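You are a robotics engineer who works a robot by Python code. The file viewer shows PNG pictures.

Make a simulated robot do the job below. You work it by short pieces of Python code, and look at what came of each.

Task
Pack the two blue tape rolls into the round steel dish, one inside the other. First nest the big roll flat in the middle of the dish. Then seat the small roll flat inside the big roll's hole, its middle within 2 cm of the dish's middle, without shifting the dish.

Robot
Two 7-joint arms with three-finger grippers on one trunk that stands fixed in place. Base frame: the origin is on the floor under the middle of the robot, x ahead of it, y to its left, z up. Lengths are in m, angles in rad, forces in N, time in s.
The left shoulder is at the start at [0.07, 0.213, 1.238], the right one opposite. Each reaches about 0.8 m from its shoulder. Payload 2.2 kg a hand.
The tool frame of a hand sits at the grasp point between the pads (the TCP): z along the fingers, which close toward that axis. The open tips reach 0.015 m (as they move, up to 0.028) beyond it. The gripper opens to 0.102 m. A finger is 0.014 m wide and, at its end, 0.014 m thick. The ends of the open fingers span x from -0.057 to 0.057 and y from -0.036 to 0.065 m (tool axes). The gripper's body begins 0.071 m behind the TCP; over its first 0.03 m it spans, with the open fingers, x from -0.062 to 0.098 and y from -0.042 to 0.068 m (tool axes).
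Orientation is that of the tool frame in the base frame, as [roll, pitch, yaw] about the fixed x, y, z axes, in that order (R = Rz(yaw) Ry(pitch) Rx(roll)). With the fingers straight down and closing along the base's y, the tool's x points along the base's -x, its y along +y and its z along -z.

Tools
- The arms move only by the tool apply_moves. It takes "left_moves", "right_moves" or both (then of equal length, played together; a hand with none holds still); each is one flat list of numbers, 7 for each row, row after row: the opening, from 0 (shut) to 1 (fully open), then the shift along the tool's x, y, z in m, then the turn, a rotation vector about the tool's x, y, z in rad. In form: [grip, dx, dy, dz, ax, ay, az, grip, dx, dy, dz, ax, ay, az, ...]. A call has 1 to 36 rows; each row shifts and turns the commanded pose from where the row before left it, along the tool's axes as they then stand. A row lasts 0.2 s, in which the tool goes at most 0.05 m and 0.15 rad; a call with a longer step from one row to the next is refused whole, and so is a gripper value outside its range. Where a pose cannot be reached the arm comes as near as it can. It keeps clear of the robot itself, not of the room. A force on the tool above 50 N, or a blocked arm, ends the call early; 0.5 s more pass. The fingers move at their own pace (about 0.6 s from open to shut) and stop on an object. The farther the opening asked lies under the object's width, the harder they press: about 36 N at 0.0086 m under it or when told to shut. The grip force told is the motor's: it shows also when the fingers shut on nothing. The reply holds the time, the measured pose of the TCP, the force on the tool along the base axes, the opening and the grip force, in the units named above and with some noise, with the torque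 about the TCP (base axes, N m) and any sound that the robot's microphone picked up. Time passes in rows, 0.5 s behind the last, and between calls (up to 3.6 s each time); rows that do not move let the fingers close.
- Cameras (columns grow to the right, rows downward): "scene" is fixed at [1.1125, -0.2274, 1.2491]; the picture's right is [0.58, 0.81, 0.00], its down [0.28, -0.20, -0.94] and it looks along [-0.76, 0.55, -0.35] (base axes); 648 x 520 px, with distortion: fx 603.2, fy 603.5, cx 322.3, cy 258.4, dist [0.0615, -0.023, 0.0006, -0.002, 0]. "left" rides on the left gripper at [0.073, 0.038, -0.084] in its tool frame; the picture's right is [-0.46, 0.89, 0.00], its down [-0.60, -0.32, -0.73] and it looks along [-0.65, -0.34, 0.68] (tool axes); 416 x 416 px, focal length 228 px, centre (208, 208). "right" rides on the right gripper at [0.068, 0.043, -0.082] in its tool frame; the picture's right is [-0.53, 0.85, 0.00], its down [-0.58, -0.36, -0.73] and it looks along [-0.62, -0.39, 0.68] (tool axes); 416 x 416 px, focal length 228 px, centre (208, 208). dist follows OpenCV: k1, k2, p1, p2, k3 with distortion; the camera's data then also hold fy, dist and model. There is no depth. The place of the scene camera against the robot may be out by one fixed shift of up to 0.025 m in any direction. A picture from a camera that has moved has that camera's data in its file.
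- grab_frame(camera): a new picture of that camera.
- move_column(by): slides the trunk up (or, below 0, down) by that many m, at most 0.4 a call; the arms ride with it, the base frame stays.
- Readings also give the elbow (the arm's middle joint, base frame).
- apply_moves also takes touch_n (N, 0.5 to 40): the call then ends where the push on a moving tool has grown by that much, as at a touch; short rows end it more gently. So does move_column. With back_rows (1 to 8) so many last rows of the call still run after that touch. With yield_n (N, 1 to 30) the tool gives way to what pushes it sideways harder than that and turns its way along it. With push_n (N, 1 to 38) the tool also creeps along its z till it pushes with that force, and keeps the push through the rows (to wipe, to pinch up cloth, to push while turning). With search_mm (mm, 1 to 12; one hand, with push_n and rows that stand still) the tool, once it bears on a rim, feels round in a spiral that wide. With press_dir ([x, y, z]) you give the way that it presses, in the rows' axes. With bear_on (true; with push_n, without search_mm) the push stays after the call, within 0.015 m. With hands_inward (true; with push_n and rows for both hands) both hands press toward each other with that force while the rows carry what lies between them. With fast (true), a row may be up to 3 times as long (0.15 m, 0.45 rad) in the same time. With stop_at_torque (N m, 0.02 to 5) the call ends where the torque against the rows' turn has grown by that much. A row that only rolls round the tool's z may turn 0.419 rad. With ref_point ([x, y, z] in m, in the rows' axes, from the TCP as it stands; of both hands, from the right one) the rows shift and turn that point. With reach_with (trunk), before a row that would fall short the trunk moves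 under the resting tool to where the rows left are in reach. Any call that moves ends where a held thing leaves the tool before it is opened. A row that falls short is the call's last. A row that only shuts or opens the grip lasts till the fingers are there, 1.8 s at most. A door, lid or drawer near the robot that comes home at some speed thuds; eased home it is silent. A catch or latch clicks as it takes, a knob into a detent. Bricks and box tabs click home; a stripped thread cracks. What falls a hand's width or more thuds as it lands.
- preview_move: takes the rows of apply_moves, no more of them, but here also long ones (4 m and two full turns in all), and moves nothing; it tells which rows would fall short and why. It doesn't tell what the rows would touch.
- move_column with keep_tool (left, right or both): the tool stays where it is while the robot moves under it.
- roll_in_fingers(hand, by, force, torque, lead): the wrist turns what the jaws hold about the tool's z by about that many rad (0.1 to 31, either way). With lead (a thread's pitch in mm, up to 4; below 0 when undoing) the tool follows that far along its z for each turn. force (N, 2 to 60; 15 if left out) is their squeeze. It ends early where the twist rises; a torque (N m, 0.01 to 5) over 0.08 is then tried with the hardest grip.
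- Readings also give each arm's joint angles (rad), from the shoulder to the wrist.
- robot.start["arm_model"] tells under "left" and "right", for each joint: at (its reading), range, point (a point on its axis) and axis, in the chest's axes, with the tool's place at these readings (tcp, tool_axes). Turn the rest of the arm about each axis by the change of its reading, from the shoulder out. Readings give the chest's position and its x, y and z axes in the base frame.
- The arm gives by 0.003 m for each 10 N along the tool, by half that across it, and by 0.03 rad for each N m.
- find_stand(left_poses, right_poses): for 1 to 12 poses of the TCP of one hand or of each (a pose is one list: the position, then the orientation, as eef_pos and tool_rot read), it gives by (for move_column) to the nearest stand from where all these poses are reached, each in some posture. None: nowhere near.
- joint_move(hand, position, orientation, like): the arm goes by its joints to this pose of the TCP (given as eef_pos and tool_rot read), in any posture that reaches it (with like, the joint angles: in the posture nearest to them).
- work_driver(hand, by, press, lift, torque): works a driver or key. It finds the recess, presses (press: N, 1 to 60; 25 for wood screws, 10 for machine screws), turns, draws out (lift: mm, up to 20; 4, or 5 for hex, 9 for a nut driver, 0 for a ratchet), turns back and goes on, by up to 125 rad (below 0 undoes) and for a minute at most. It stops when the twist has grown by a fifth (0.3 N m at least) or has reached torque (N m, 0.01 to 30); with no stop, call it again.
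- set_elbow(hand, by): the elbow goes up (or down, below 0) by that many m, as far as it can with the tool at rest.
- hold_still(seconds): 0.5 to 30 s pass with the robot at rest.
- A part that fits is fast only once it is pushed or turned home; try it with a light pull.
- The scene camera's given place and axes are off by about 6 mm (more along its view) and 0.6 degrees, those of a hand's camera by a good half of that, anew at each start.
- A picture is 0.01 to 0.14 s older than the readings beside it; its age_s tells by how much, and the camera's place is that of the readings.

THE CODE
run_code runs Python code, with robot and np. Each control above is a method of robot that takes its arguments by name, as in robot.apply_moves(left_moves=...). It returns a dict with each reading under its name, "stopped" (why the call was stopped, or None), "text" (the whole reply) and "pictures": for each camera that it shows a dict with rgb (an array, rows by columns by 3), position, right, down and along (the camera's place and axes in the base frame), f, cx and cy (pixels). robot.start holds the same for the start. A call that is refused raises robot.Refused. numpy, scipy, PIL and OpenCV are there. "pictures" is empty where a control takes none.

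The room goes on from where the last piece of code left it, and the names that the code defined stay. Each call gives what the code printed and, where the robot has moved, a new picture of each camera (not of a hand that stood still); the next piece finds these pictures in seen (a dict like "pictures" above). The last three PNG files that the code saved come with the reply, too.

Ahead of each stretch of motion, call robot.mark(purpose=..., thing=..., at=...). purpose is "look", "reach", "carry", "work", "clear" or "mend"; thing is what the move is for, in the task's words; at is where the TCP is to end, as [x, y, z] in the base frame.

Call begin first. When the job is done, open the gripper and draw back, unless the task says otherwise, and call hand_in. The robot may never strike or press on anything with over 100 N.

Request:
begin()

```text
The code runs in /workdir/runs/start0.
time: 0.0
left_eef_pos: [0.3069, 0.4365, 1.1657]
left_tool_rot: [-3.141, -0.002, 3.14]
left_force: [0.7, -0.4, -0.4]
left_moment: [0.0, 0.02, 0.0]
left_finger_gap: 0.1001
left_gripper_force: 0.1
left_joint angles: [0.515, 2.026, -0.321, 2.033, 2.028, -1.597, 0.281]
left_elbow: [0.033, 0.4906, 1.3584]
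right_eef_pos: [0.4762, 0.0158, 1.2035]
right_tool_rot: [-3.142, 0.0, 3.14]
right_force: [-0.4, 0.1, -0.3]
right_moment: [0.02, 0.0, 0.02]
right_finger_gap: 0.0996
right_gripper_force: 0.1
right_joint angles: [1.887, 0.129, -1.415, 1.279, -1.318, 1.841, -1.932]
right_elbow: [0.3572, -0.2236, 1.3346]
trunk travel left (down, up): [-0.775, 0.165]
chest position: [-0.0003, 0.0009, 1.2377]
chest axes: [[1.0, 0.0004, 0.0], [-0.0004, 1.0, 0.0], [0.0, 0.0, 1.0]]
at 0 s; pictures: scene, right, left
```

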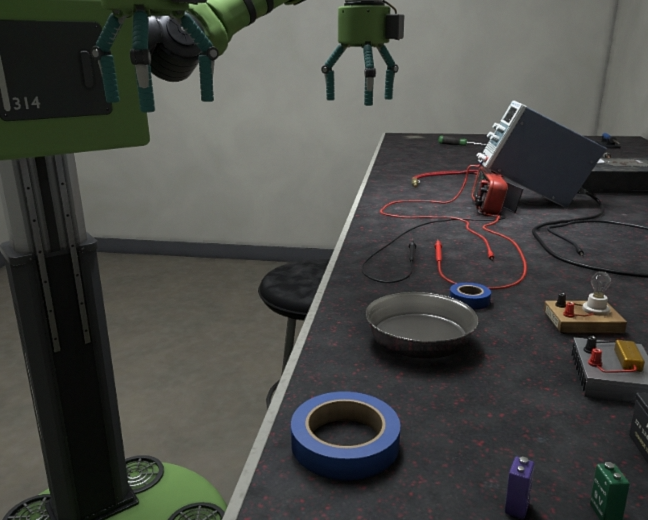

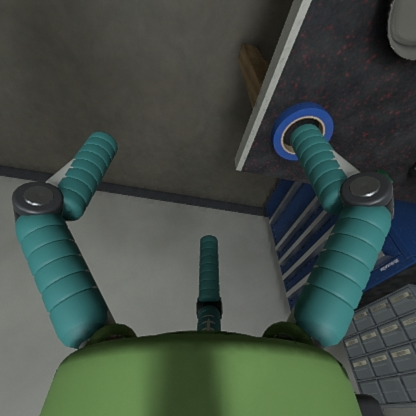

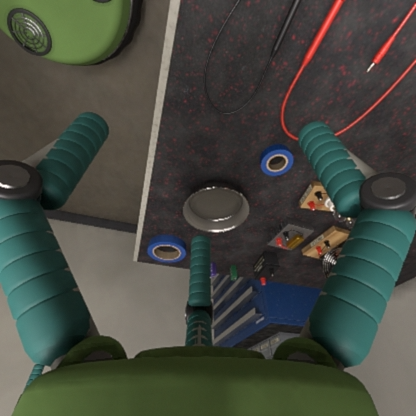

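```python
import numpy as np, cv2
from PIL import Image
S=robot.start
print(S.keys())
for k,p in S['pictures'].items():
    print(k,{a:(b if a!='rgb' else b.shape) for a,b in p.items()})
    im=Image.fromarray(p['rgb']); im.resize((im.width*2,im.height*2),Image.LANCZOS).save(f'{k}0.png')
print(S['arm_model'])
print(S['text'])
```

```text
dict_keys(['stopped', 'text', 'time', 'left_eef_pos', 'left_tool_rot', 'left_force', 'left_moment', 'left_finger_gap', 'left_gripper_force', 'left_joint angles', 'left_elbow', 'right_eef_pos', 'right_tool_rot', 'right_force', 'right_moment', 'right_finger_gap', 'right_gripper_force', 'right_joint angles', 'right_elbow', 'trunk travel left (down, up)', 'chest position', 'chest axes', 'pictures', 'arm_model'])
scene {'position': array([ 1.1125, -0.2274,  1.2491]), 'right': array([0.5837, 0.8119, 0.    ]), 'down': array([ 0.2823, -0.203 , -0.9376]), 'along': array([-0.7613,  0.5473, -0.3477]), 'f': 603.2, 'cx': 322.3, 'cy': 258.4, 'fy': 603.5, 'dist': array([ 0.0615, -0.023 ,  0.0006, -0.002 ,  0.    ]), 'model': 'radial', 'age_s': 0.037, 'rgb': (520, 648, 3)}
right {'position': array([0.4083, 0.0585, 1.284 ]), 'right': array([5.346e-01, 8.451e-01, 1.000e-04]), 'down': array([ 0.5763, -0.3647,  0.7314]), 'along': array([ 0.6181, -0.391 , -0.6819]), 'f': 228.0, 'cx': 208.0, 'cy': 208.0, 'age_s': 0.047, 'rgb': (416, 416, 3)}
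left {'position': array([0.2314, 0.4752, 1.2505]), 'right': array([ 4.648e-01,  8.854e-01, -5.000e-04]), 'down': array([ 0.6048, -0.3171,  0.7304]), 'along': array([ 0.6467, -0.3399, -0.6829]), 'f': 228.0, 'cx': 208.0, 'cy': 208.0, 'age_s': 0.018, 'rgb': (416, 416, 3)}
{'left': {'at': [0.51452, 2.02615, -0.32114, 2.03278, 2.02755, -1.59715, 0.28013], 'range': [[-1.15192, 2.96706], [-0.40143, 2.56563], [-2.56563, 2.56563], [0.03491, 2.51327], [-2.86234, 2.86234], [-2.00713, 2.00713], [-3.00197, 3.00197]], 'point': [[0.07, 0.1462, 0.0], [0.07, 0.2133, 0.0], [0.0504, 0.2945, 0.0346], [0.0325, 0.4881, 0.1218], [0.1249, 0.4884, 0.1368], [0.3067, 0.4361, 0.1418], [0.3068, 0.4361, 0.0868]], 'axis': [[0.0, -1.0, 0.0], [0.8705, 0.0, 0.4922], [0.2164, -0.8981, -0.3828], [0.1446, 0.4173, -0.8972], [-0.9608, 0.2761, -0.0264], [-0.2762, -0.9611, 0.0], [-0.0001, 0.0, 1.0]], 'slides': [False, False, False, False, False, False, False], 'tcp': [0.3068, 0.4361, -0.0717], 'tool_axes': [[-1.0, -0.0003, -0.0001], [-0.0003, 1.0, 0.0], [0.0001, 0.0, -1.0]]}, 'right': {'at': [1.88635, 0.12881, -1.41511, 1.27968, -1.3179, 1.84097, -1.93173], 'range': [[-1.15192, 2.96706], [-0.40143, 2.56563], [-2.56563, 2.56563], [0.03491, 2.51327], [-2.86234, 2.86234], [-2.00713, 2.00713], [-3.00197, 3.00197]], 'point': [[0.07, -0.1462, 0.0], [0.07, -0.2133, 0.0], [0.1553, -0.2249, 0.0278], [0.3564, -0.2239, 0.0982], [0.4121, -0.1552, 0.1289], [0.4765, 0.0155, 0.1795], [0.4765, 0.0155, 0.1245]], 'axis': [[0.0, -1.0, 0.0], [0.3103, 0.0, -0.9506], [0.9428, -0.1284, 0.3077], [-0.3255, -0.1537, 0.933], [0.3401, 0.9016, 0.2672], [-0.9356, 0.353, 0.0], [0.0001, 0.0003, -1.0]], 'slides': [False, False, False, False, False, False, False], 'tcp': [0.4765, 0.0156, -0.034], 'tool_axes': [[-1.0, -0.0001, -0.0001], [-0.0001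, 1.0, 0.0003], [0.0001, 0.0003, -1.0]]}}
time: 0.0
left_eef_pos: [0.3069, 0.4365, 1.1657]
left_tool_rot: [-3.141, -0.002, 3.14]
left_force: [0.7, -0.4, -0.4]
left_moment: [0.0, 0.02, 0.0]
left_finger_gap: 0.1001
left_gripper_force: 0.1
left_joint angles: [0.515, 2.026, -0.321, 2.033, 2.028, -1.597, 0.281]
left_elbow: [0.033, 0.4906, 1.3584]
right_eef_pos: [0.4762, 0.0158, 1.2035]
right_tool_rot: [-3.142, 0.0, 3.14]
right_force: [-0.4, 0.1, -0.3]
right_moment: [0.02, 0.0, 0.02]
right_finger_gap: 0.0996
right_gripper_force: 0.1
right_joint angles: [1.887, 0.129, -1.415, 1.279, -1.318, 1.841, -1.932]
right_elbow: [0.3572, -0.2236, 1.3346]
trunk travel left (down, up): [-0.775, 0.165]
chest position: [-0.0003, 0.0009, 1.2377]
chest axes: [[1.0, 0.0004, 0.0], [-0.0004, 1.0, 0.0], [0.0, 0.0, 1.0]]
at 0 s; pictures: scene0.png, right0.png, left0.png
```

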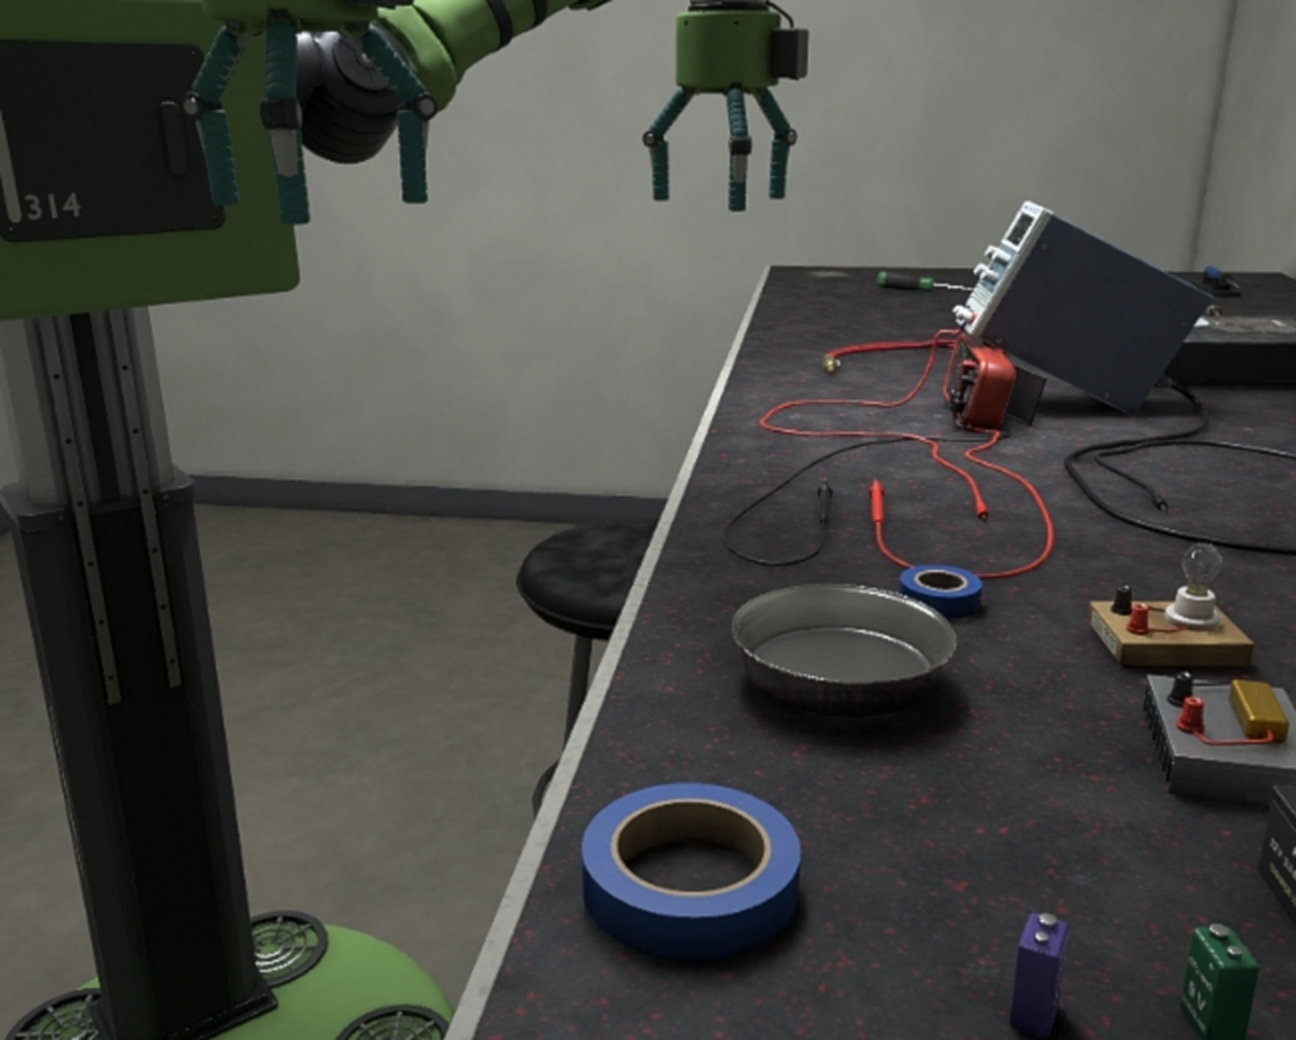

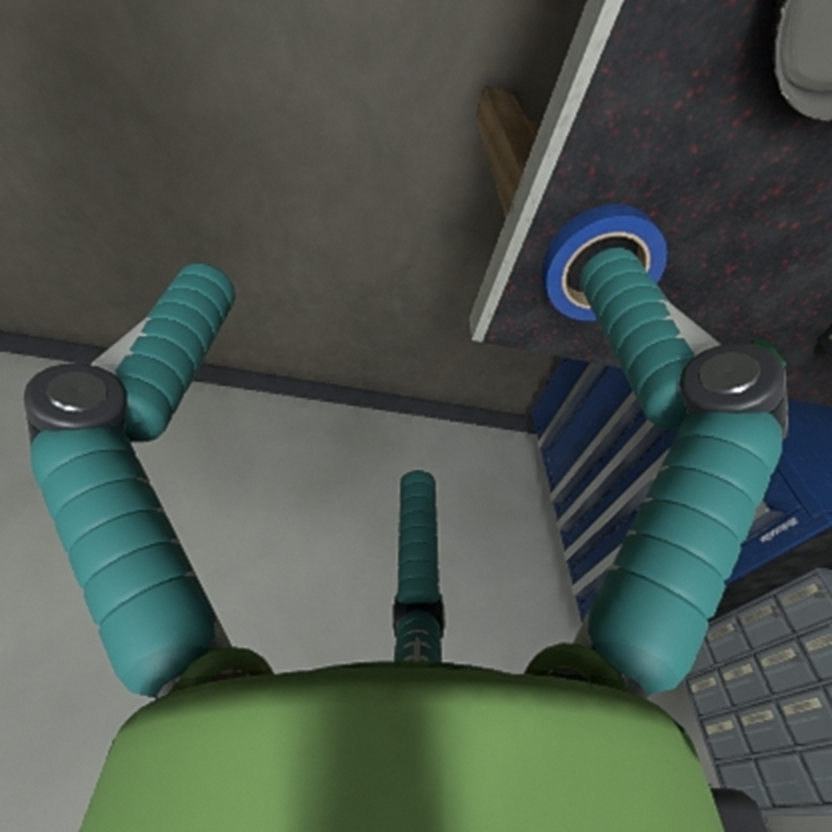

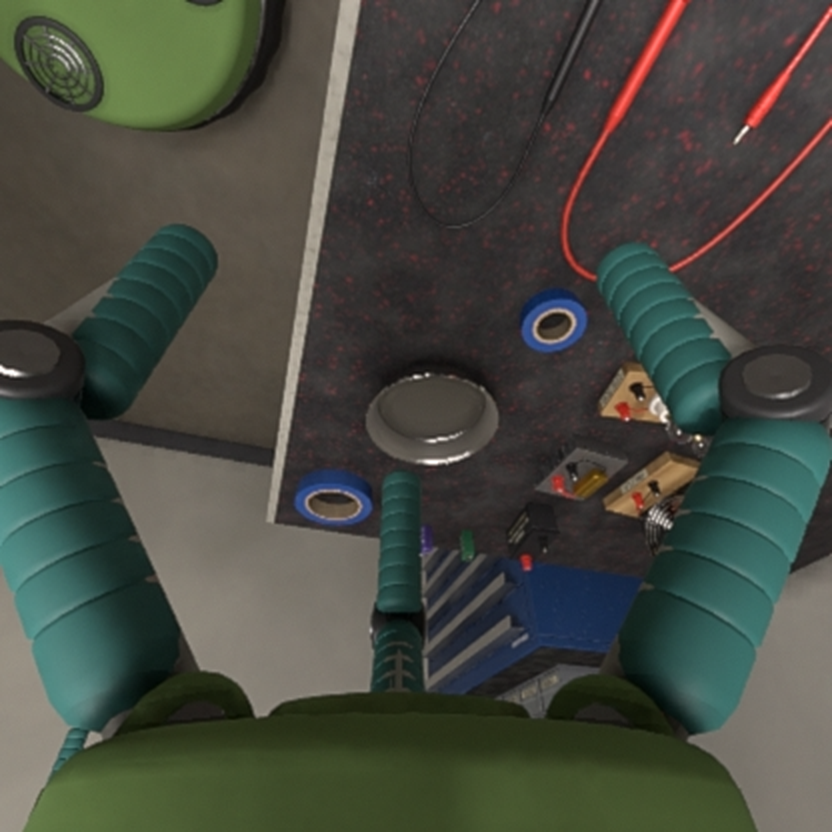

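```python
def crop(p,x0,y0,x1,y1,s,name,pts=None,gamma=1.0):
    rgb=p['rgb'] if isinstance(p,dict) else p
    a=(255*(rgb/255.)**gamma).astype(np.uint8)
    im=cv2.resize(a[y0:y1,x0:x1],None,fx=s,fy=s,interpolation=cv2.INTER_CUBIC)
    im=np.ascontiguousarray(im)
    step=10 if (x1-x0)<200 else 20
    for x in range((x0//step+1)*step,x1,step):
        X=int((x-x0+.5)*s); cv2.line(im,(X,0),(X,8),(255,255,0),1); cv2.putText(im,str(x),(X-12,20),0,0.35,(255,255,0),1)
    for y in range((y0//step+1)*step,y1,step):
        Y=int((y-y0+.5)*s); cv2.line(im,(0,Y),(8,Y),(255,255,0),1); cv2.putText(im,str(y),(10,Y+4),0,0.35,(255,255,0),1)
    if pts is not None:
        for P,c in pts:
            for q in np.atleast_2d(P):
                cv2.circle(im,(int((q[0]-x0+.5)*s),int((q[1]-y0+.5)*s)),1,c,-1)
    Image.fromarray(im).save(name)
P0=S['pictures']
crop(P0['scene'],280,270,510,490,5,'a.png',gamma=0.8)
crop(P0['left'],135,130,310,275,6,'b.png',gamma=0.8)
crop(P0['right'],230,0,416,180,6,'c.png',gamma=0.8)
```

```text
at 0 s; pictures: a.png, b.png, c.png
```

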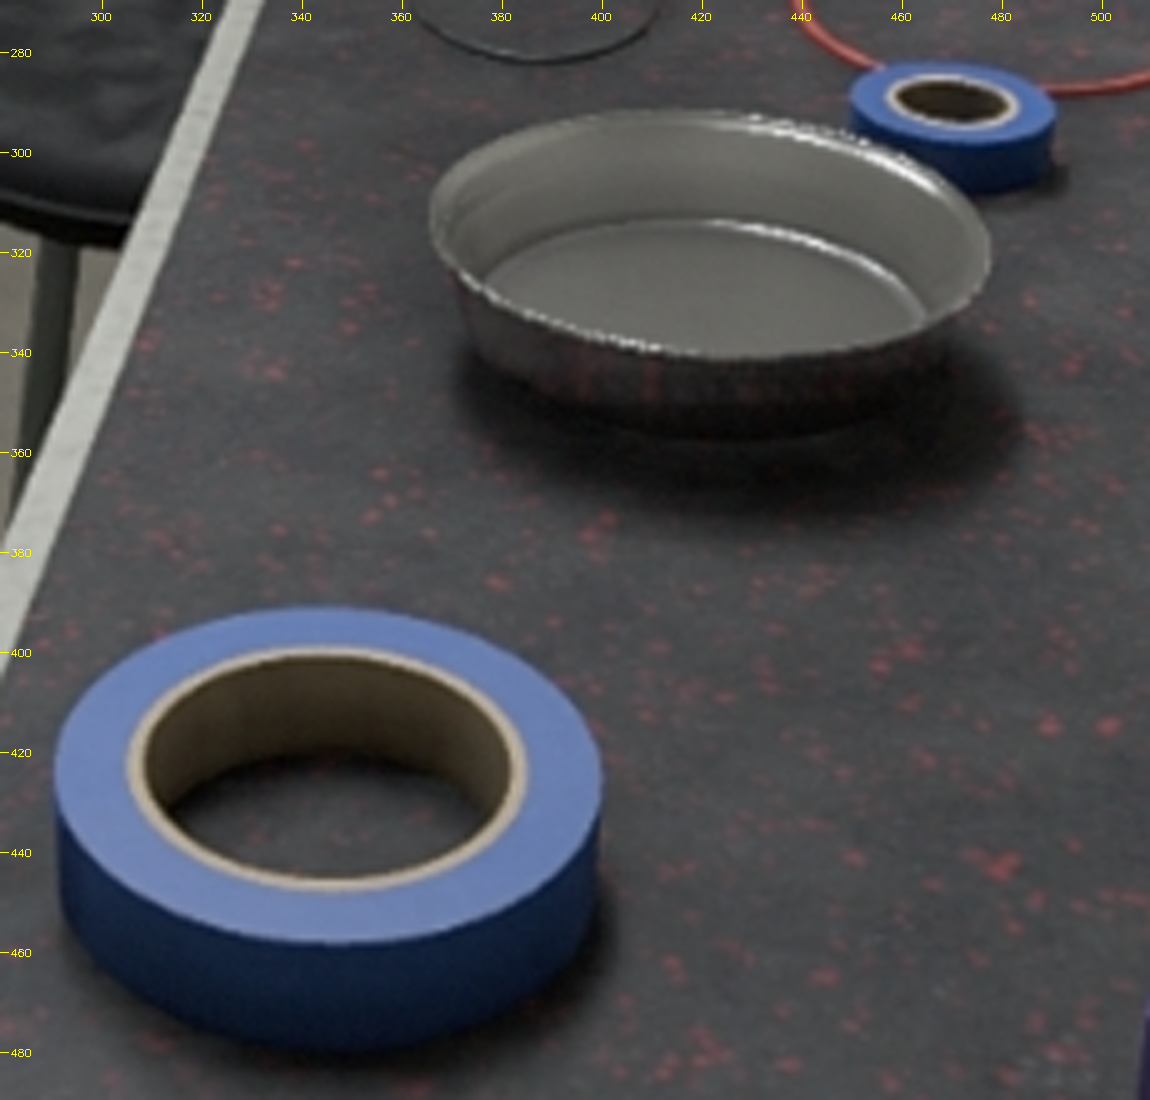

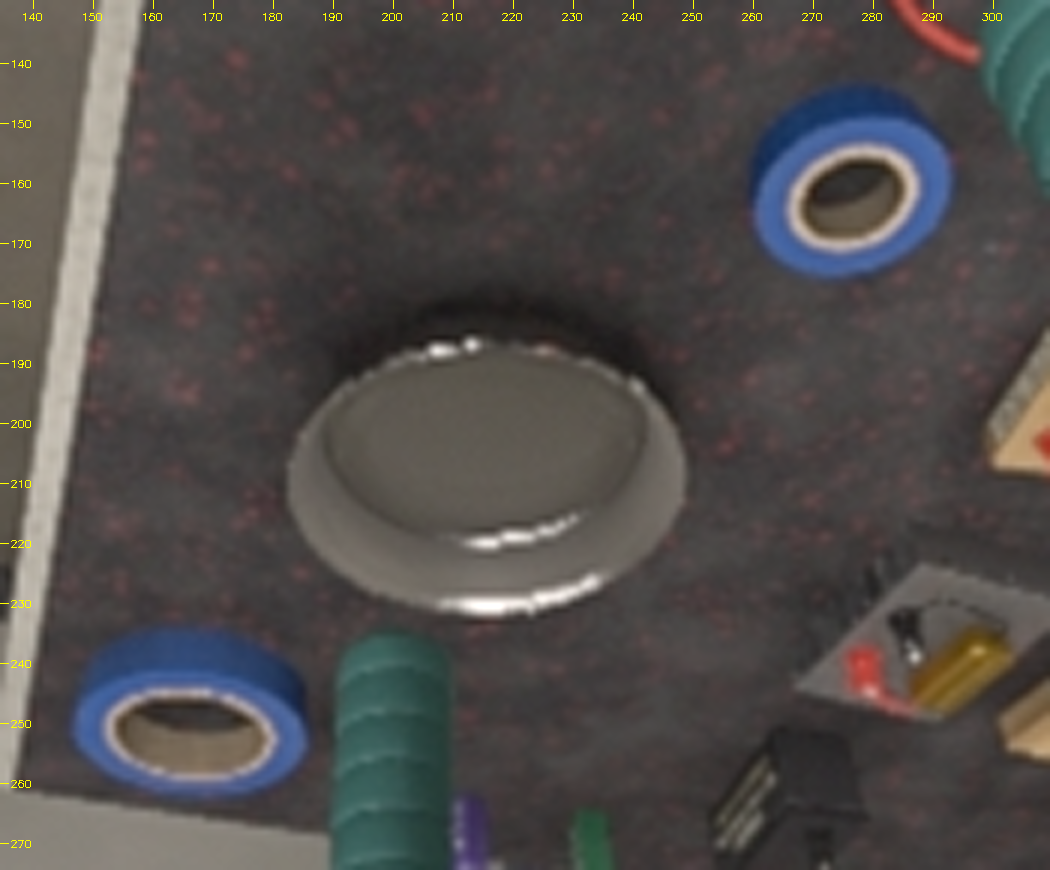

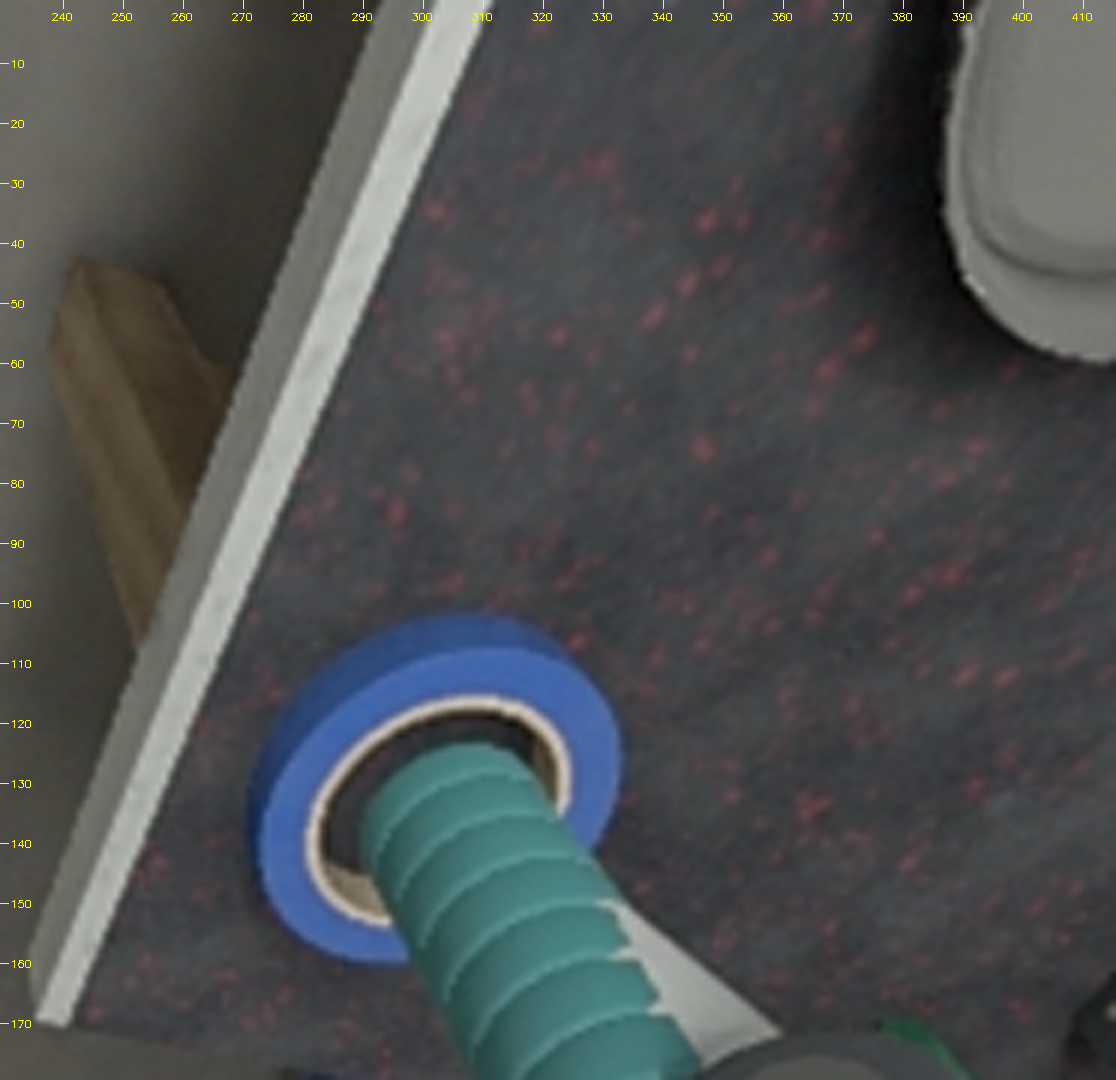

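```python
from scipy.optimize import least_squares
from scipy.spatial.transform import Rotation as Rot
def proj(p,X,d=None):
    X=np.atleast_2d(X).astype(float)
    R=np.array([p['right'],p['down'],p['along']]); pos=np.array(p['position'])
    if d is not None:
        pos=pos+d[:3]; R=R@Rot.from_rotvec(d[3:6]).as_matrix().T
    c=(X-pos)@R.T; x=c[:,0]/c[:,2]; y=c[:,1]/c[:,2]
    if 'dist' in p:
        k1,k2,p1,p2,k3=p['dist']; r2=x*x+y*y; g=1+k1*r2+k2*r2*r2+k3*r2**3
        x,y=x*g+2*p1*x*y+p2*(r2+2*x*x), y*g+p1*(r2+2*y*y)+2*p2*x*y
    return np.c_[p['cx']+p['f']*x,p['cy']+p.get('fy',p['f'])*y]
def ray(p,uv):
    uv=np.atleast_2d(uv).astype(float)
    K=np.array([[p['f'],0,p['cx']],[0,p.get('fy',p['f']),p['cy']],[0,0,1]])
    n=cv2.undistortPoints(uv[:,None],K,np.array(p.get('dist',np.zeros(5))))[:,0]
    v=np.c_[n,np.ones(len(n))]@np.array([p['right'],p['down'],p['along']])
    return v/np.linalg.norm(v,axis=1)[:,None]
def onz(p,uv,z):
    v=ray(p,uv); t=(z-p['position'][2])/v[:,2]; return p['position']+v*t[:,None]
def tri(obs):
    A=np.zeros((3,3));b=np.zeros(3)
    for p,uv in obs:
        v=ray(p,uv)[0]; M=np.eye(3)-np.outer(v,v); A+=M; b+=M@p['position']
    X=np.linalg.solve(A,b)
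    return X,[np.round(proj(p,X)[0]-uv,1) for p,uv in obs]
sc,L,Rr=P0['scene'],P0['left'],P0['right']
def up(x0,y0,s,pts): return np.array(pts,float)/s+np.array([x0,y0])-.5
A_=lambda pts: up(280,270,5,pts); B_=lambda pts: up(135,130,6,pts); C_=lambda pts: up(230,0,6,pts)
print('big',tri([(sc,A_([328,765])),(L,B_([191,735])),(Rr,C_([438,810]))]))
print('big LR',tri([(L,B_([191,735])),(Rr,C_([438,810]))]))
print('small',tri([(sc,A_([952,100])),(L,B_([854,197]))]))
print('dish',tri([(sc,A_([710,228])),(L,B_([487,482]))]))
print('corner',tri([(L,np.array([137.,260.5])),(Rr,C_([38,1020]))]))
```

```text
big (array([0.69936867, 0.09249138, 0.87751062]), [array([-4.7, -0.6]), array([ 1.5, -0.2]), array([0.2, 0.6])])
big LR (array([0.69419508, 0.09190975, 0.88168892]), [array([0.2, 0.2]), array([-0.3, -0.3])])
small (array([0.53650076, 0.47178775, 0.87171555]), [array([-0.7,  0.2]), array([0.5, 0.3])])
dish (array([0.58765519, 0.31160024, 0.89179509]), [array([-2.4,  0.5]), array([1.3, 0.5])])
corner (array([ 0.72932395, -0.06331783,  0.84756912]), [array([-0.6, -0.6]), array([0.9, 0.9])])
at 0 s; pictures: none, as the robot has not moved
```

```python
def circ(c,r,n=360,a0=0,a1=2*np.pi):
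    t=np.linspace(a0,a1,n); return np.c_[c[0]+r*np.cos(t),c[1]+r*np.sin(t),np.full(n,c[2])]
def cdist(p,c,r,uv,d=None):
    Q=proj(p,circ(c,r,181),d); a=Q[:-1];b=Q[1:]; e=b-a
    w=uv[:,None]-a[None]; t=np.clip((w*e).sum(2)/(e*e).sum(1),0,1)
    dv=w-t[...,None]*e; D=np.linalg.norm(dv,axis=2); i=D.argmin(1); k=np.arange(len(uv))
    s=np.sign(e[i,0]*w[k,i,1]-e[i,1]*w[k,i,0]); return D[k,i]*s
obs={
 'big_o':[('scene',A_([[54,770],[90,692],[180,632],[320,606],[460,628],[560,690],[603,775],[570,855],[470,920],[335,943],[200,920],[100,862]])),
          ('left',B_([[75,728],[100,768],[190,796],[270,780],[307,738]])),
          ('right',C_([[260,840],[280,915],[340,955],[400,963],[622,760],[590,686],[500,648],[400,668],[310,735],[600,835]]))],
 'big_core':[('scene',A_([[126,768],[175,688],[320,646],[470,685],[528,772],[480,852],[335,893],[190,858]])),
          ('left',B_([[104,730],[140,695],[190,687],[250,700],[278,738],[245,772],[195,780],[135,765]])),
          ('right',C_([[305,845],[335,765],[400,713],[480,695],[545,720],[572,778],[330,905],[385,926]]))],
 'big_i':[('scene',A_([[145,768],[190,695],[320,657],[460,695],[511,772],[465,845],[335,880],[200,845]]))],
 'big_b':[('scene',A_([[62,895],[120,985],[230,1038],[335,1052],[450,1032],[550,970],[592,895]])),
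          ('left',B_([[110,650],[185,629],[260,645]])),
          ('right',C_([[290,695],[370,635],[470,612],[540,628]]))],
 'small_o':[('scene',A_([[850,98],[880,70],[940,61],[1010,72],[1057,108],[1025,135],[965,141],[890,128]])),
          ('left',B_([[754,210],[780,150],[860,115],[925,135],[952,185],[920,245],[835,277],[775,255]]))],
 'small_core':[('scene',A_([[886,98],[950,75],[1019,104],[960,127]])),
          ('left',B_([[788,207],[812,162],[865,143],[919,186],[895,232],[842,252]]))],
 'small_i':[('scene',A_([[897,99],[950,81],[1009,104],[958,121]])),
          ('left',B_([[801,205],[820,171],[862,157],[906,188],[886,224],[845,239]]))],
 'small_b':[('scene',A_([[1000,191],[1035,180]])),
          ('left',B_([[790,110],[855,86],[900,96]]))],
 'dish_o':[('scene',A_([[429,213],[470,155],[560,120],[680,108],[800,120],[900,155],[970,205],[993,250],[965,305],[870,345],[740,360],[600,345],[490,302]])),
          ('left',B_([[287,480],[310,415],[400,355],[480,340],[570,353],[650,400],[687,470],[660,540],[580,597],[485,615],[390,598],[315,545]]))],
 'dish_f':[('scene',A_([[485,282],[540,245],[620,224],[710,220],[800,236],[880,272],[925,320]])),
          ('left',B_([[325,440],[350,495],[410,532],[480,545],[570,522],[630,480],[648,430]]))],
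}
names=['bx','by','bz','bro','brc','bri','sx','sy','sz','sro','src','sri','dx','dy','dz','dr','dfr','dfz','tz']
x0=np.array([.695,.092,.88,.057,.042,.038,.536,.472,.872,.03,.02,.017,.588,.312,.89,.08,.065,.852,.85])
def circles(x):
    v=dict(zip(names,x))
    return {'big_o':([v['bx'],v['by'],v['bz']],v['bro']),'big_core':([v['bx'],v['by'],v['bz']],v['brc']),'big_i':([v['bx'],v['by'],v['bz']],v['bri']),'big_b':([v['bx'],v['by'],v['tz']],v['bro']),
     'small_o':([v['sx'],v['sy'],v['sz']],v['sro']),'small_core':([v['sx'],v['sy'],v['sz']],v['src']),'small_i':([v['sx'],v['sy'],v['sz']],v['sri']),'small_b':([v['sx'],v['sy'],v['tz']],v['sro']),
     'dish_o':([v['dx'],v['dy'],v['dz']],v['dr']),'dish_f':([v['dx'],v['dy'],v['dfz']],v['dfr'])}
cams=['scene','left','right']
sig={'scene':[.012]*3+[.008]*3,'left':[.003]*3+[.005]*3,'right':[.003]*3+[.005]*3}
def res(x):
    C=circles(x[:19]); D={c:x[19+6*i:25+6*i] for i,c in enumerate(cams)}; r=[]
    for k,l in obs.items():
        for c,uv in l: r+=list(cdist(P0[c],*C[k],uv,D[c])/0.5)
    r+=list((proj(L,[x[37],x[38],x[18]],D['left'])[0]-[137,260.5])/1.5)
    r+=list((proj(Rr,[x[37],x[38],x[18]],D['right'])[0]-C_([38,1020]))/1.)
    for c in cams: r+=list(D[c]/sig[c])
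    r.append((x[17]-x[18]-.003)/.002)
    return np.array(r)
f=least_squares(res,np.r_[x0,np.zeros(18),.729,-.063],x_scale=.01)
cov=np.linalg.inv(f.jac.T@f.jac)
for n,v,s in zip(names,f.x,np.sqrt(np.diag(cov))): print(n,round(v,4),round(s,4))
print(f.x[19:37].reshape(3,6).round(4),np.sqrt(np.mean(f.fun**2)))
C=circles(f.x[:19]); D={c:f.x[19+6*i:25+6*i] for i,c in enumerate(cams)}
ov=lambda c:[(proj(P0[c],circ(*v,60),D[c]),(255,255,0)) for v in C.values()]
crop(sc,280,270,510,490,5,'a.png',ov('scene'),gamma=0.8)
crop(L,135,130,310,275,6,'b.png',ov('left'),gamma=0.8)
crop(sc,70,0,430,130,4,'c.png',gamma=.8)
```

```text
bx 0.6988 0.004
by 0.0917 0.003
bz 0.8771 0.0045
bro 0.0565 0.0005
brc 0.0418 0.0004
bri 0.0379 0.0004
sx 0.5367 0.0032
sy 0.4706 0.003
sz 0.8691 0.0045
sro 0.032 0.0004
src 0.0212 0.0004
sri 0.017 0.0004
dx 0.5876 0.0034
dy 0.3096 0.0026
dz 0.8928 0.0043
dr 0.0766 0.0007
dfr 0.0644 0.0009
dfz 0.8621 0.0046
tz 0.8522 0.0046
[[ 0.0041 -0.0077  0.0138 -0.014  -0.003  -0.0027]
 [ 0.0032 -0.     -0.0026 -0.0016  0.0042  0.0035]
 [-0.0034  0.0005  0.0017 -0.0007  0.0003  0.0019]] 0.7460534006938636
at 0 s; pictures: a.png, b.png, c.png
```

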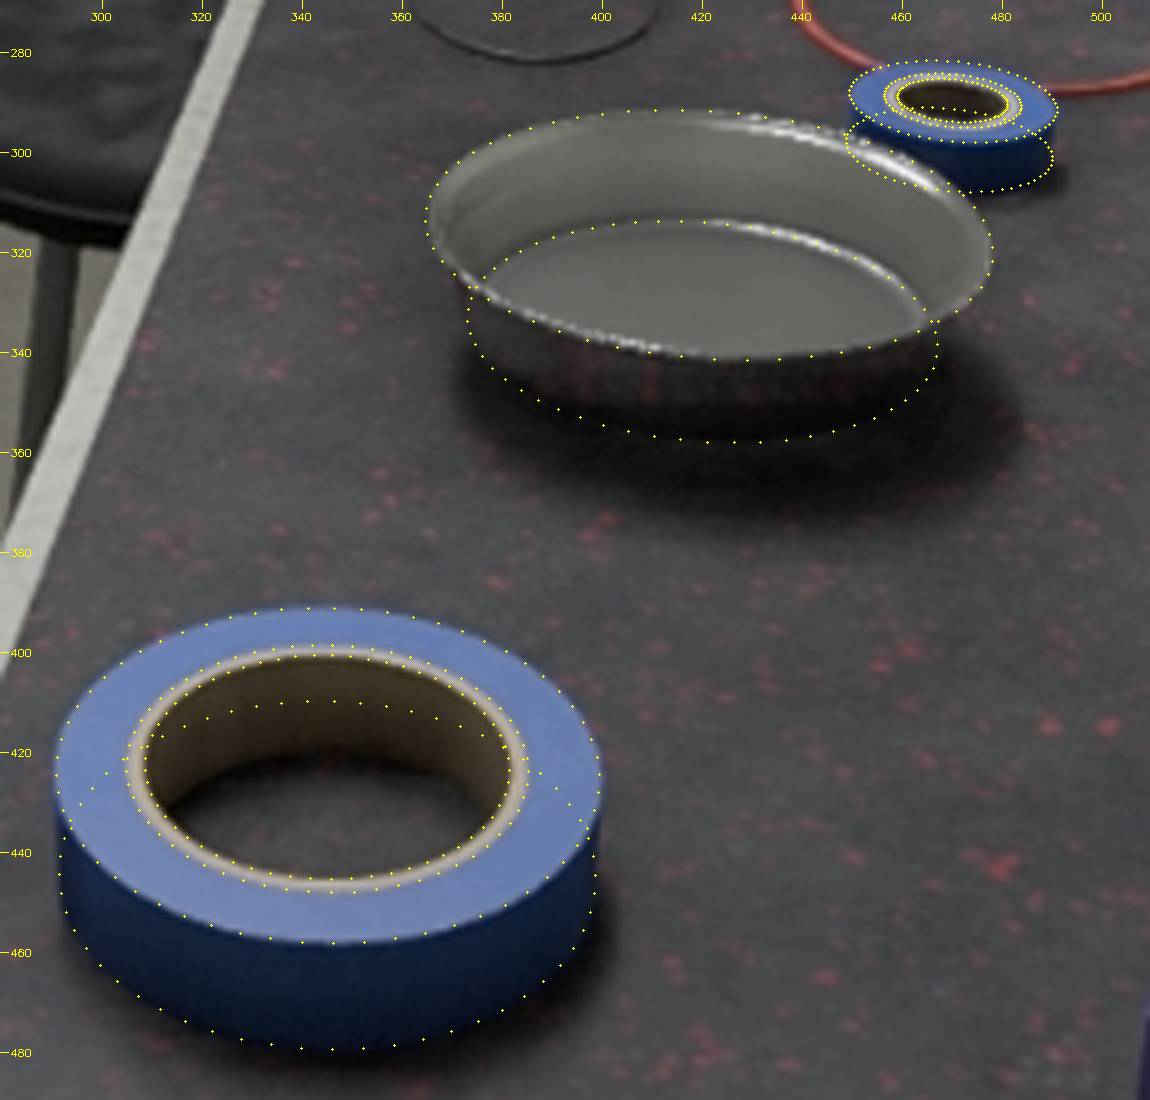

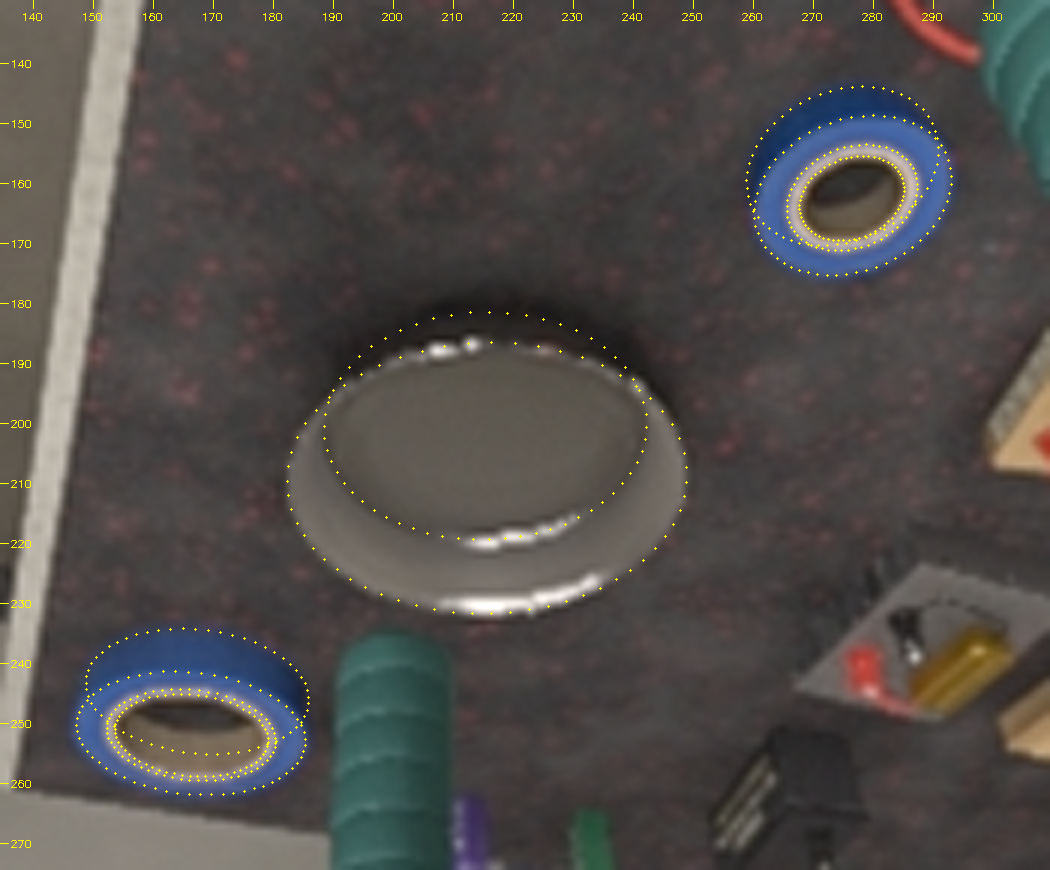

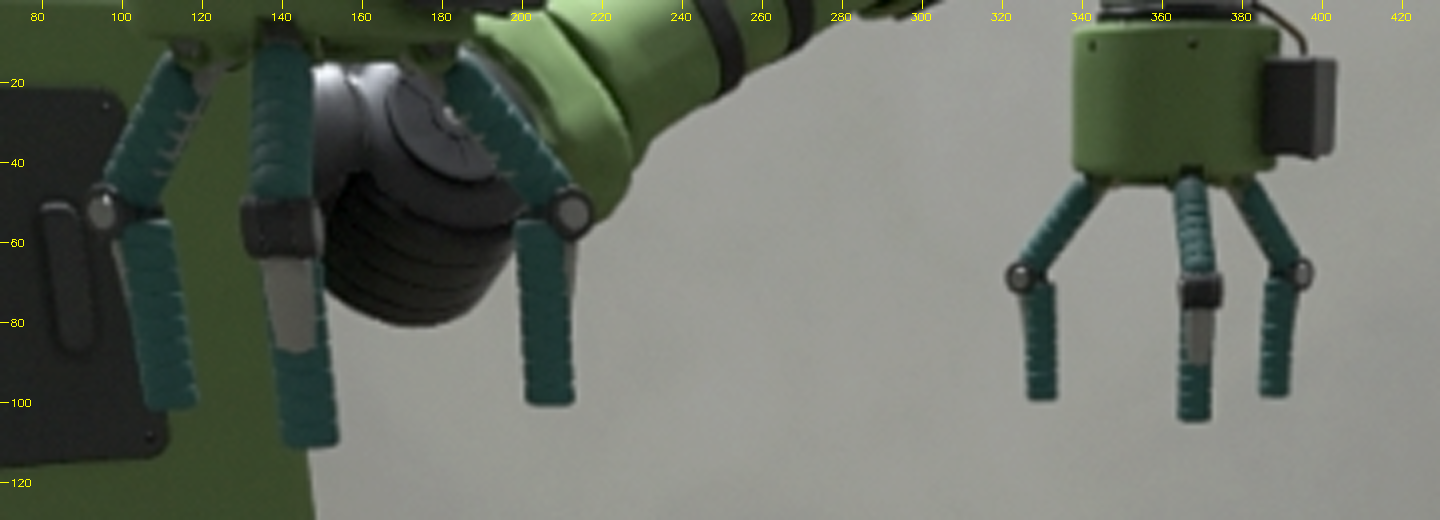

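```python
def adj(p,d):
    q=dict(p); R=np.array([p['right'],p['down'],p['along']])@Rot.from_rotvec(d[3:6]).as_matrix().T
    q['position']=np.array(p['position'])+d[:3]; q['right'],q['down'],q['along']=R; return q
scA,LA,RA=adj(sc,D['scene']),adj(L,D['left']),adj(Rr,D['right'])
print('edge',onz(scA,[[385,133.5],[224,519]],.852), onz(LA,[[170,0],[136,260]],.852),onz(RA,[[303,0],[236,170]],.852))
Rdown=np.diag([-1.,1,-1])
def ori(tilt,az,yaw=0):
    # fingers lean so that they point toward azimuth az
    u=np.array([np.cos(az),np.sin(az),0]); ax=np.cross([0,0,-1.],u)
    return Rot.from_rotvec(ax*tilt).as_matrix()@Rot.from_euler('z',yaw).as_matrix()@Rdown
def pose(p,R): return [float(a) for a in p]+[float(a) for a in Rot.from_matrix(R).as_euler('xyz')]
az=np.arctan2(.092-.213,.699-.07)
for t in [0,8,12,15,18,21,25]:
    R=ori(np.radians(t),az); tip=np.array([.699,.092,.862]); p=tip-R[:,2]*.027
    r=robot.find_stand(left_poses=[pose(p,R)]); print(t,p.round(3),r['text'])
for xy in [(.66,.135),(.65,.145),(.64,.15),(.63,.16),(.62,.17),(.588,.31),(.537,.471)]:
    r=robot.find_stand(left_poses=[pose([*xy,.885],Rdown)]); print(xy,np.hypot(xy[0]-.07,xy[1]-.213).round(3),r['text'])
```

```text
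edge [[-0.75796185  1.43288604  0.852     ]
 [ 0.71800653 -0.05965868  0.852     ]] [[ 0.23824414  0.41635995  0.852     ]
 [ 0.72254782 -0.05280421  0.852     ]] [[ 0.50586691  0.15337011  0.852     ]
 [ 0.72212862 -0.06285649  0.852     ]]
0 [0.699 0.092 0.889] by: None
8 [0.695 0.093 0.889] by: None
12 [0.693 0.093 0.888] by: None
15 [0.692 0.093 0.888] by: None
18 [0.691 0.094 0.888] by: None
21 [0.689 0.094 0.887] by: None
25 [0.688 0.094 0.886] by: -0.1
(0.66, 0.135) 0.595 by: None
(0.65, 0.145) 0.584 by: None
(0.64, 0.15) 0.573 by: None
(0.63, 0.16) 0.563 by: None
(0.62, 0.17) 0.552 by: -0.1
(0.588, 0.31) 0.527 by: -0.1
(0.537, 0.471) 0.534 by: -0.1
at 0 s; pictures: scene
```

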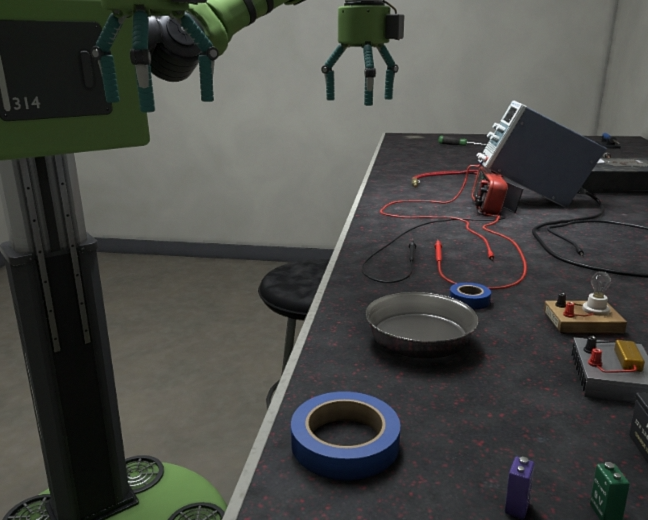

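```python
def Rof(e): return Rot.from_euler('xyz',e).as_matrix()
def rows_from(p0,R0,wps):
    out=[];p=np.array(p0,float);R=R0
    for g,q,Q in wps:
        out+= [float(g)]+list(map(float,R.T@(np.array(q)-p)))+list(map(float,Rot.from_matrix(R.T@Q).as_rotvec()))
        p=np.array(q,float);R=Q
    return out
pL=np.array(S['left_eef_pos']); RL=Rof(S['left_tool_rot'])
dz=np.array([0,0,.13])
for t in [12,15,18,21,24]:
    R=ori(np.radians(t),az); tip=np.array([.699,.092,.862]); p=tip-R[:,2]*.027
    wps=[(.5,np.array([.56,.2,.97])+dz,ori(np.radians(t*.7),az)),(.3,p-R[:,2]*.05+dz,R),(.3,p+dz,R)]
    r=robot.preview_move(left_moves=rows_from(pL,RL,wps)); print(t,r['text'],'\n')
for xy in [(.65,.145),(.64,.15),(.63,.16),(.62,.16)]:
    wps=[(.5,np.array([.56,.2,.97])+dz,Rdown),(.3,np.array([*xy,.885])+dz,Rdown)]
    r=robot.preview_move(left_moves=rows_from(pL,RL,wps)); print(xy,r['text'],'\n')
print(r.keys())
```

```text
12 left hand would fall short: row 2, 3 (row 2: joint 1, 2 at its end (1 is at the shoulder); short by 0.143 m and 0.052 rad; no clear posture reaches the last pose from here; it does with the tool turned by [0.0, -0.262, 0.017] rad about the base axes; with reach_with the robot looks for a place from which the rows are in reach) 

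15 left hand would fall short: row 2, 3 (row 2: joint 1, 2 at its end (1 is at the shoulder); short by 0.132 m and 0.052 rad; another posture of the arm reaches the last pose; with reach_with the robot looks for a place from which the rows are in reach) 

18 left hand would fall short: row 2, 3 (row 2: joint 1, 2 at its end (1 is at the shoulder); short by 0.121 m and 0.07 rad; another posture of the arm reaches the last pose; with reach_with the robot looks for a place from which the rows are in reach) 

21 left hand would fall short: row 2, 3 (row 2: joint 1, 2 at its end (1 is at the shoulder); short by 0.109 m and 0.07 rad; another posture of the arm reaches the last pose; with reach_with the robot looks for a place from which the rows are in reach) 

24 left hand would fall short: row 2, 3 (row 2: joint 1, 2 at its end (1 is at the shoulder); short by 0.098 m and 0.087 rad; another posture of the arm reaches the last pose; with reach_with the robot looks for a place from which the rows are in reach) 

(0.65, 0.145) left hand would fall short: row 2 (row 2: the arm is stretched; short by 0.003 m and 0.0 rad; another posture of the arm reaches the last pose; with reach_with the robot looks for a place from which the rows are in reach) 

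(0.64, 0.15) every row is in reach 

(0.63, 0.16) every row is in reach 

(0.62, 0.16) every row is in reach 

dict_keys(['stopped', 'text', 'every row is in reach', 'pictures'])
at 0 s; pictures: scene
```

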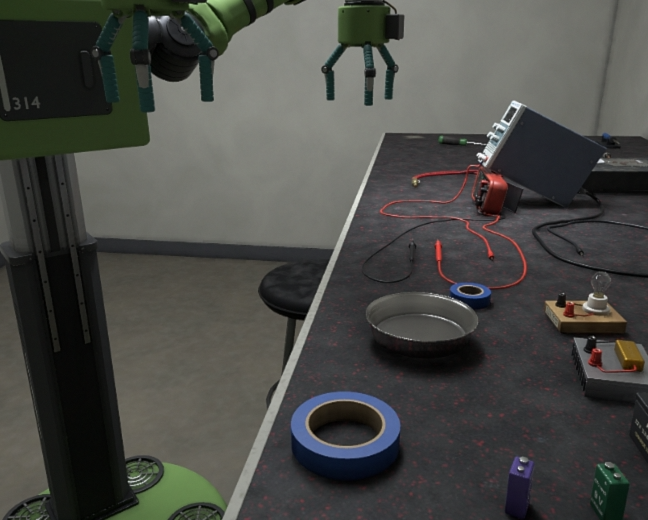

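```python
AM=S['arm_model']
def fk(q,hand='left',full=False):
    m=AM[hand]; R=np.eye(3); t=np.zeros(3); pts=[]
    for i in range(7):
        a=np.array(m['axis'][i]); a=a/np.linalg.norm(a); p=np.array(m['point'][i]); pts.append(R@p+t)
        Ri=Rot.from_rotvec(a*(q[i]-m['at'][i])).as_matrix()
        t=R@(p-Ri@p)+t; R=R@Ri
    P=R@np.array(m['tcp'])+t; Q=R@np.array(m['tool_axes']).T
    return (P,Q,np.array(pts)) if full else (P,Q)
rng=np.array(AM['left']['range'])
def ik(p,R,q0,w=1e-3):
    def r(q):
        P,Q=fk(q); return np.r_[P-p,.3*Rot.from_matrix(R@Q.T).as_rotvec(),w*(q-q0)]
    f=least_squares(r,np.clip(q0,rng[:,0]+1e-3,rng[:,1]-1e-3),bounds=(rng[:,0],rng[:,1])); return f.x,np.linalg.norm(f.fun[:6])
chest=np.array([0,0,1.2377])
for t in [15,18,21]:
    R=ori(np.radians(t),az); tip=np.array([.699,.092,.862]); p=tip-R[:,2]*.027
    for q0 in ([1.6,.1,-1.4,.6,1.6,-1.3,0],[1.6,.1,0,.6,0,-1.3,0],[1.6,.1,1.4,.6,1.6,-1.3,0],[1.6,.1,1.4,.6,-1.6,1.3,0]):
        q,e=ik(p+dz-chest,R,np.array(q0)); print(t,q.round(2),round(e,4),fk(q,full=True)[2][3].round(3))
def pv(wps,p0=None,R0=None):
    r=robot.preview_move(left_moves=rows_from(pL if p0 is None else p0,RL if R0 is None else R0,wps)); return r['text']
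for t in [15,18,21]:
    R=ori(np.radians(t),az); tip=np.array([.699,.092,.862]); p=tip-R[:,2]*.027
    for mid,tm in [([.56,.2,.97],0),([.5,.3,.97],0),([.5,.3,.97],.4),([.6,.2,.96],.3),([.5,.38,.97],.3)]:
        wps=[(.5,np.array(mid)+dz,ori(np.radians(t*tm),az)),(.3,p-R[:,2]*.04+dz,R),(.3,p+dz,R)]
        print(t,mid,tm,pv(wps)[:130])
```

```text
15 [ 1.54  0.02 -1.54  0.44  1.47 -1.3   0.43] 0.0 [ 0.372  0.191 -0.008]
15 [ 1.33 -0.19 -0.03  0.44 -0.01 -1.52  0.19] 0.0 [ 0.364  0.156 -0.042]
15 [ 1.33 -0.17 -0.12  0.44  0.08 -1.51  0.21] 0.0 [ 0.365  0.159 -0.042]
15 [ 1.6  -0.4   1.83  0.44 -1.74 -1.24 -0.05] 0.0 [0.359 0.123 0.002]
18 [ 1.53  0.13 -1.55  0.67  1.42 -1.26  0.56] 0.0 [ 0.373  0.224 -0.011]
18 [ 1.21 -0.18 -0.05  0.67 -0.02 -1.58  0.18] 0.0 [ 0.357  0.157 -0.077]
18 [ 1.22 -0.15 -0.15  0.67  0.08 -1.57  0.22] 0.0 [ 0.359  0.164 -0.077]
18 [ 1.8  -0.4   2.47  0.67 -2.27 -0.98 -0.09] 0.0 [0.352 0.112 0.042]
21 [ 1.52  0.2  -1.54  0.82  1.37 -1.22  0.65] 0.0 [ 0.371  0.246 -0.014]
21 [ 1.13 -0.18 -0.06  0.82 -0.02 -1.59  0.18] 0.0 [ 0.35   0.157 -0.1  ]
21 [ 1.14 -0.14 -0.16  0.82  0.08 -1.59  0.23] 0.0 [ 0.352  0.167 -0.1  ]
21 [ 1.84 -0.4   2.57  0.76 -2.31 -0.88 -0.13] 0.0045 [0.35  0.11  0.053]
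15 [0.56, 0.2, 0.97] 0 every row is in reach
15 [0.5, 0.3, 0.97] 0 left hand would fall short: row 2, 3 (row 2: joint 1, 2 at its end (1 is at the shoulder); short by 0.153 m and 0.122 rad; another
15 [0.5, 0.3, 0.97] 0.4 left hand would fall short: row 2, 3 (row 2: joint 1, 2 at its end (1 is at the shoulder); short by 0.139 m and 0.07 rad; another 
15 [0.6, 0.2, 0.96] 0.3 left hand would fall short: row 1, 2, 3 (row 1: joint 1, 2 at its end (1 is at the shoulder); short by 0.029 m and 0.0 rad; anothe
15 [0.5, 0.38, 0.97] 0.3 left hand would fall short: row 2, 3 (row 2: joint 1, 2 at its end (1 is at the shoulder); short by 0.146 m and 0.07 rad; another 
18 [0.56, 0.2, 0.97] 0 every row is in reach
18 [0.5, 0.3, 0.97] 0 left hand would fall short: row 2, 3 (row 2: joint 1, 2 at its end (1 is at the shoulder); short by 0.145 m and 0.157 rad; another
18 [0.5, 0.3, 0.97] 0.4 left hand would fall short: row 2, 3 (row 2: joint 1, 2 at its end (1 is at the shoulder); short by 0.129 m and 0.087 rad; another
18 [0.6, 0.2, 0.96] 0.3 every row is in reach
18 [0.5, 0.38, 0.97] 0.3 left hand would fall short: row 2, 3 (row 2: joint 1, 2 at its end (1 is at the shoulder); short by 0.134 m and 0.087 rad; another
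21 [0.56, 0.2, 0.97] 0 every row is in reach
21 [0.5, 0.3, 0.97] 0 left hand would fall short: row 2, 3 (row 2: joint 1, 2 at its end (1 is at the shoulder); short by 0.134 m and 0.175 rad; another
21 [0.5, 0.3, 0.97] 0.4 left hand would fall short: row 2, 3 (row 2: joint 1, 2 at its end (1 is at the shoulder); short by 0.118 m and 0.087 rad; another
21 [0.6, 0.2, 0.96] 0.3 every row is in reach
21 [0.5, 0.38, 0.97] 0.3 left hand would fall short: row 2, 3 (row 2: joint 1, 2 at its end (1 is at the shoulder); short by 0.122 m and 0.087 rad; another
at 0 s; pictures: scene
```

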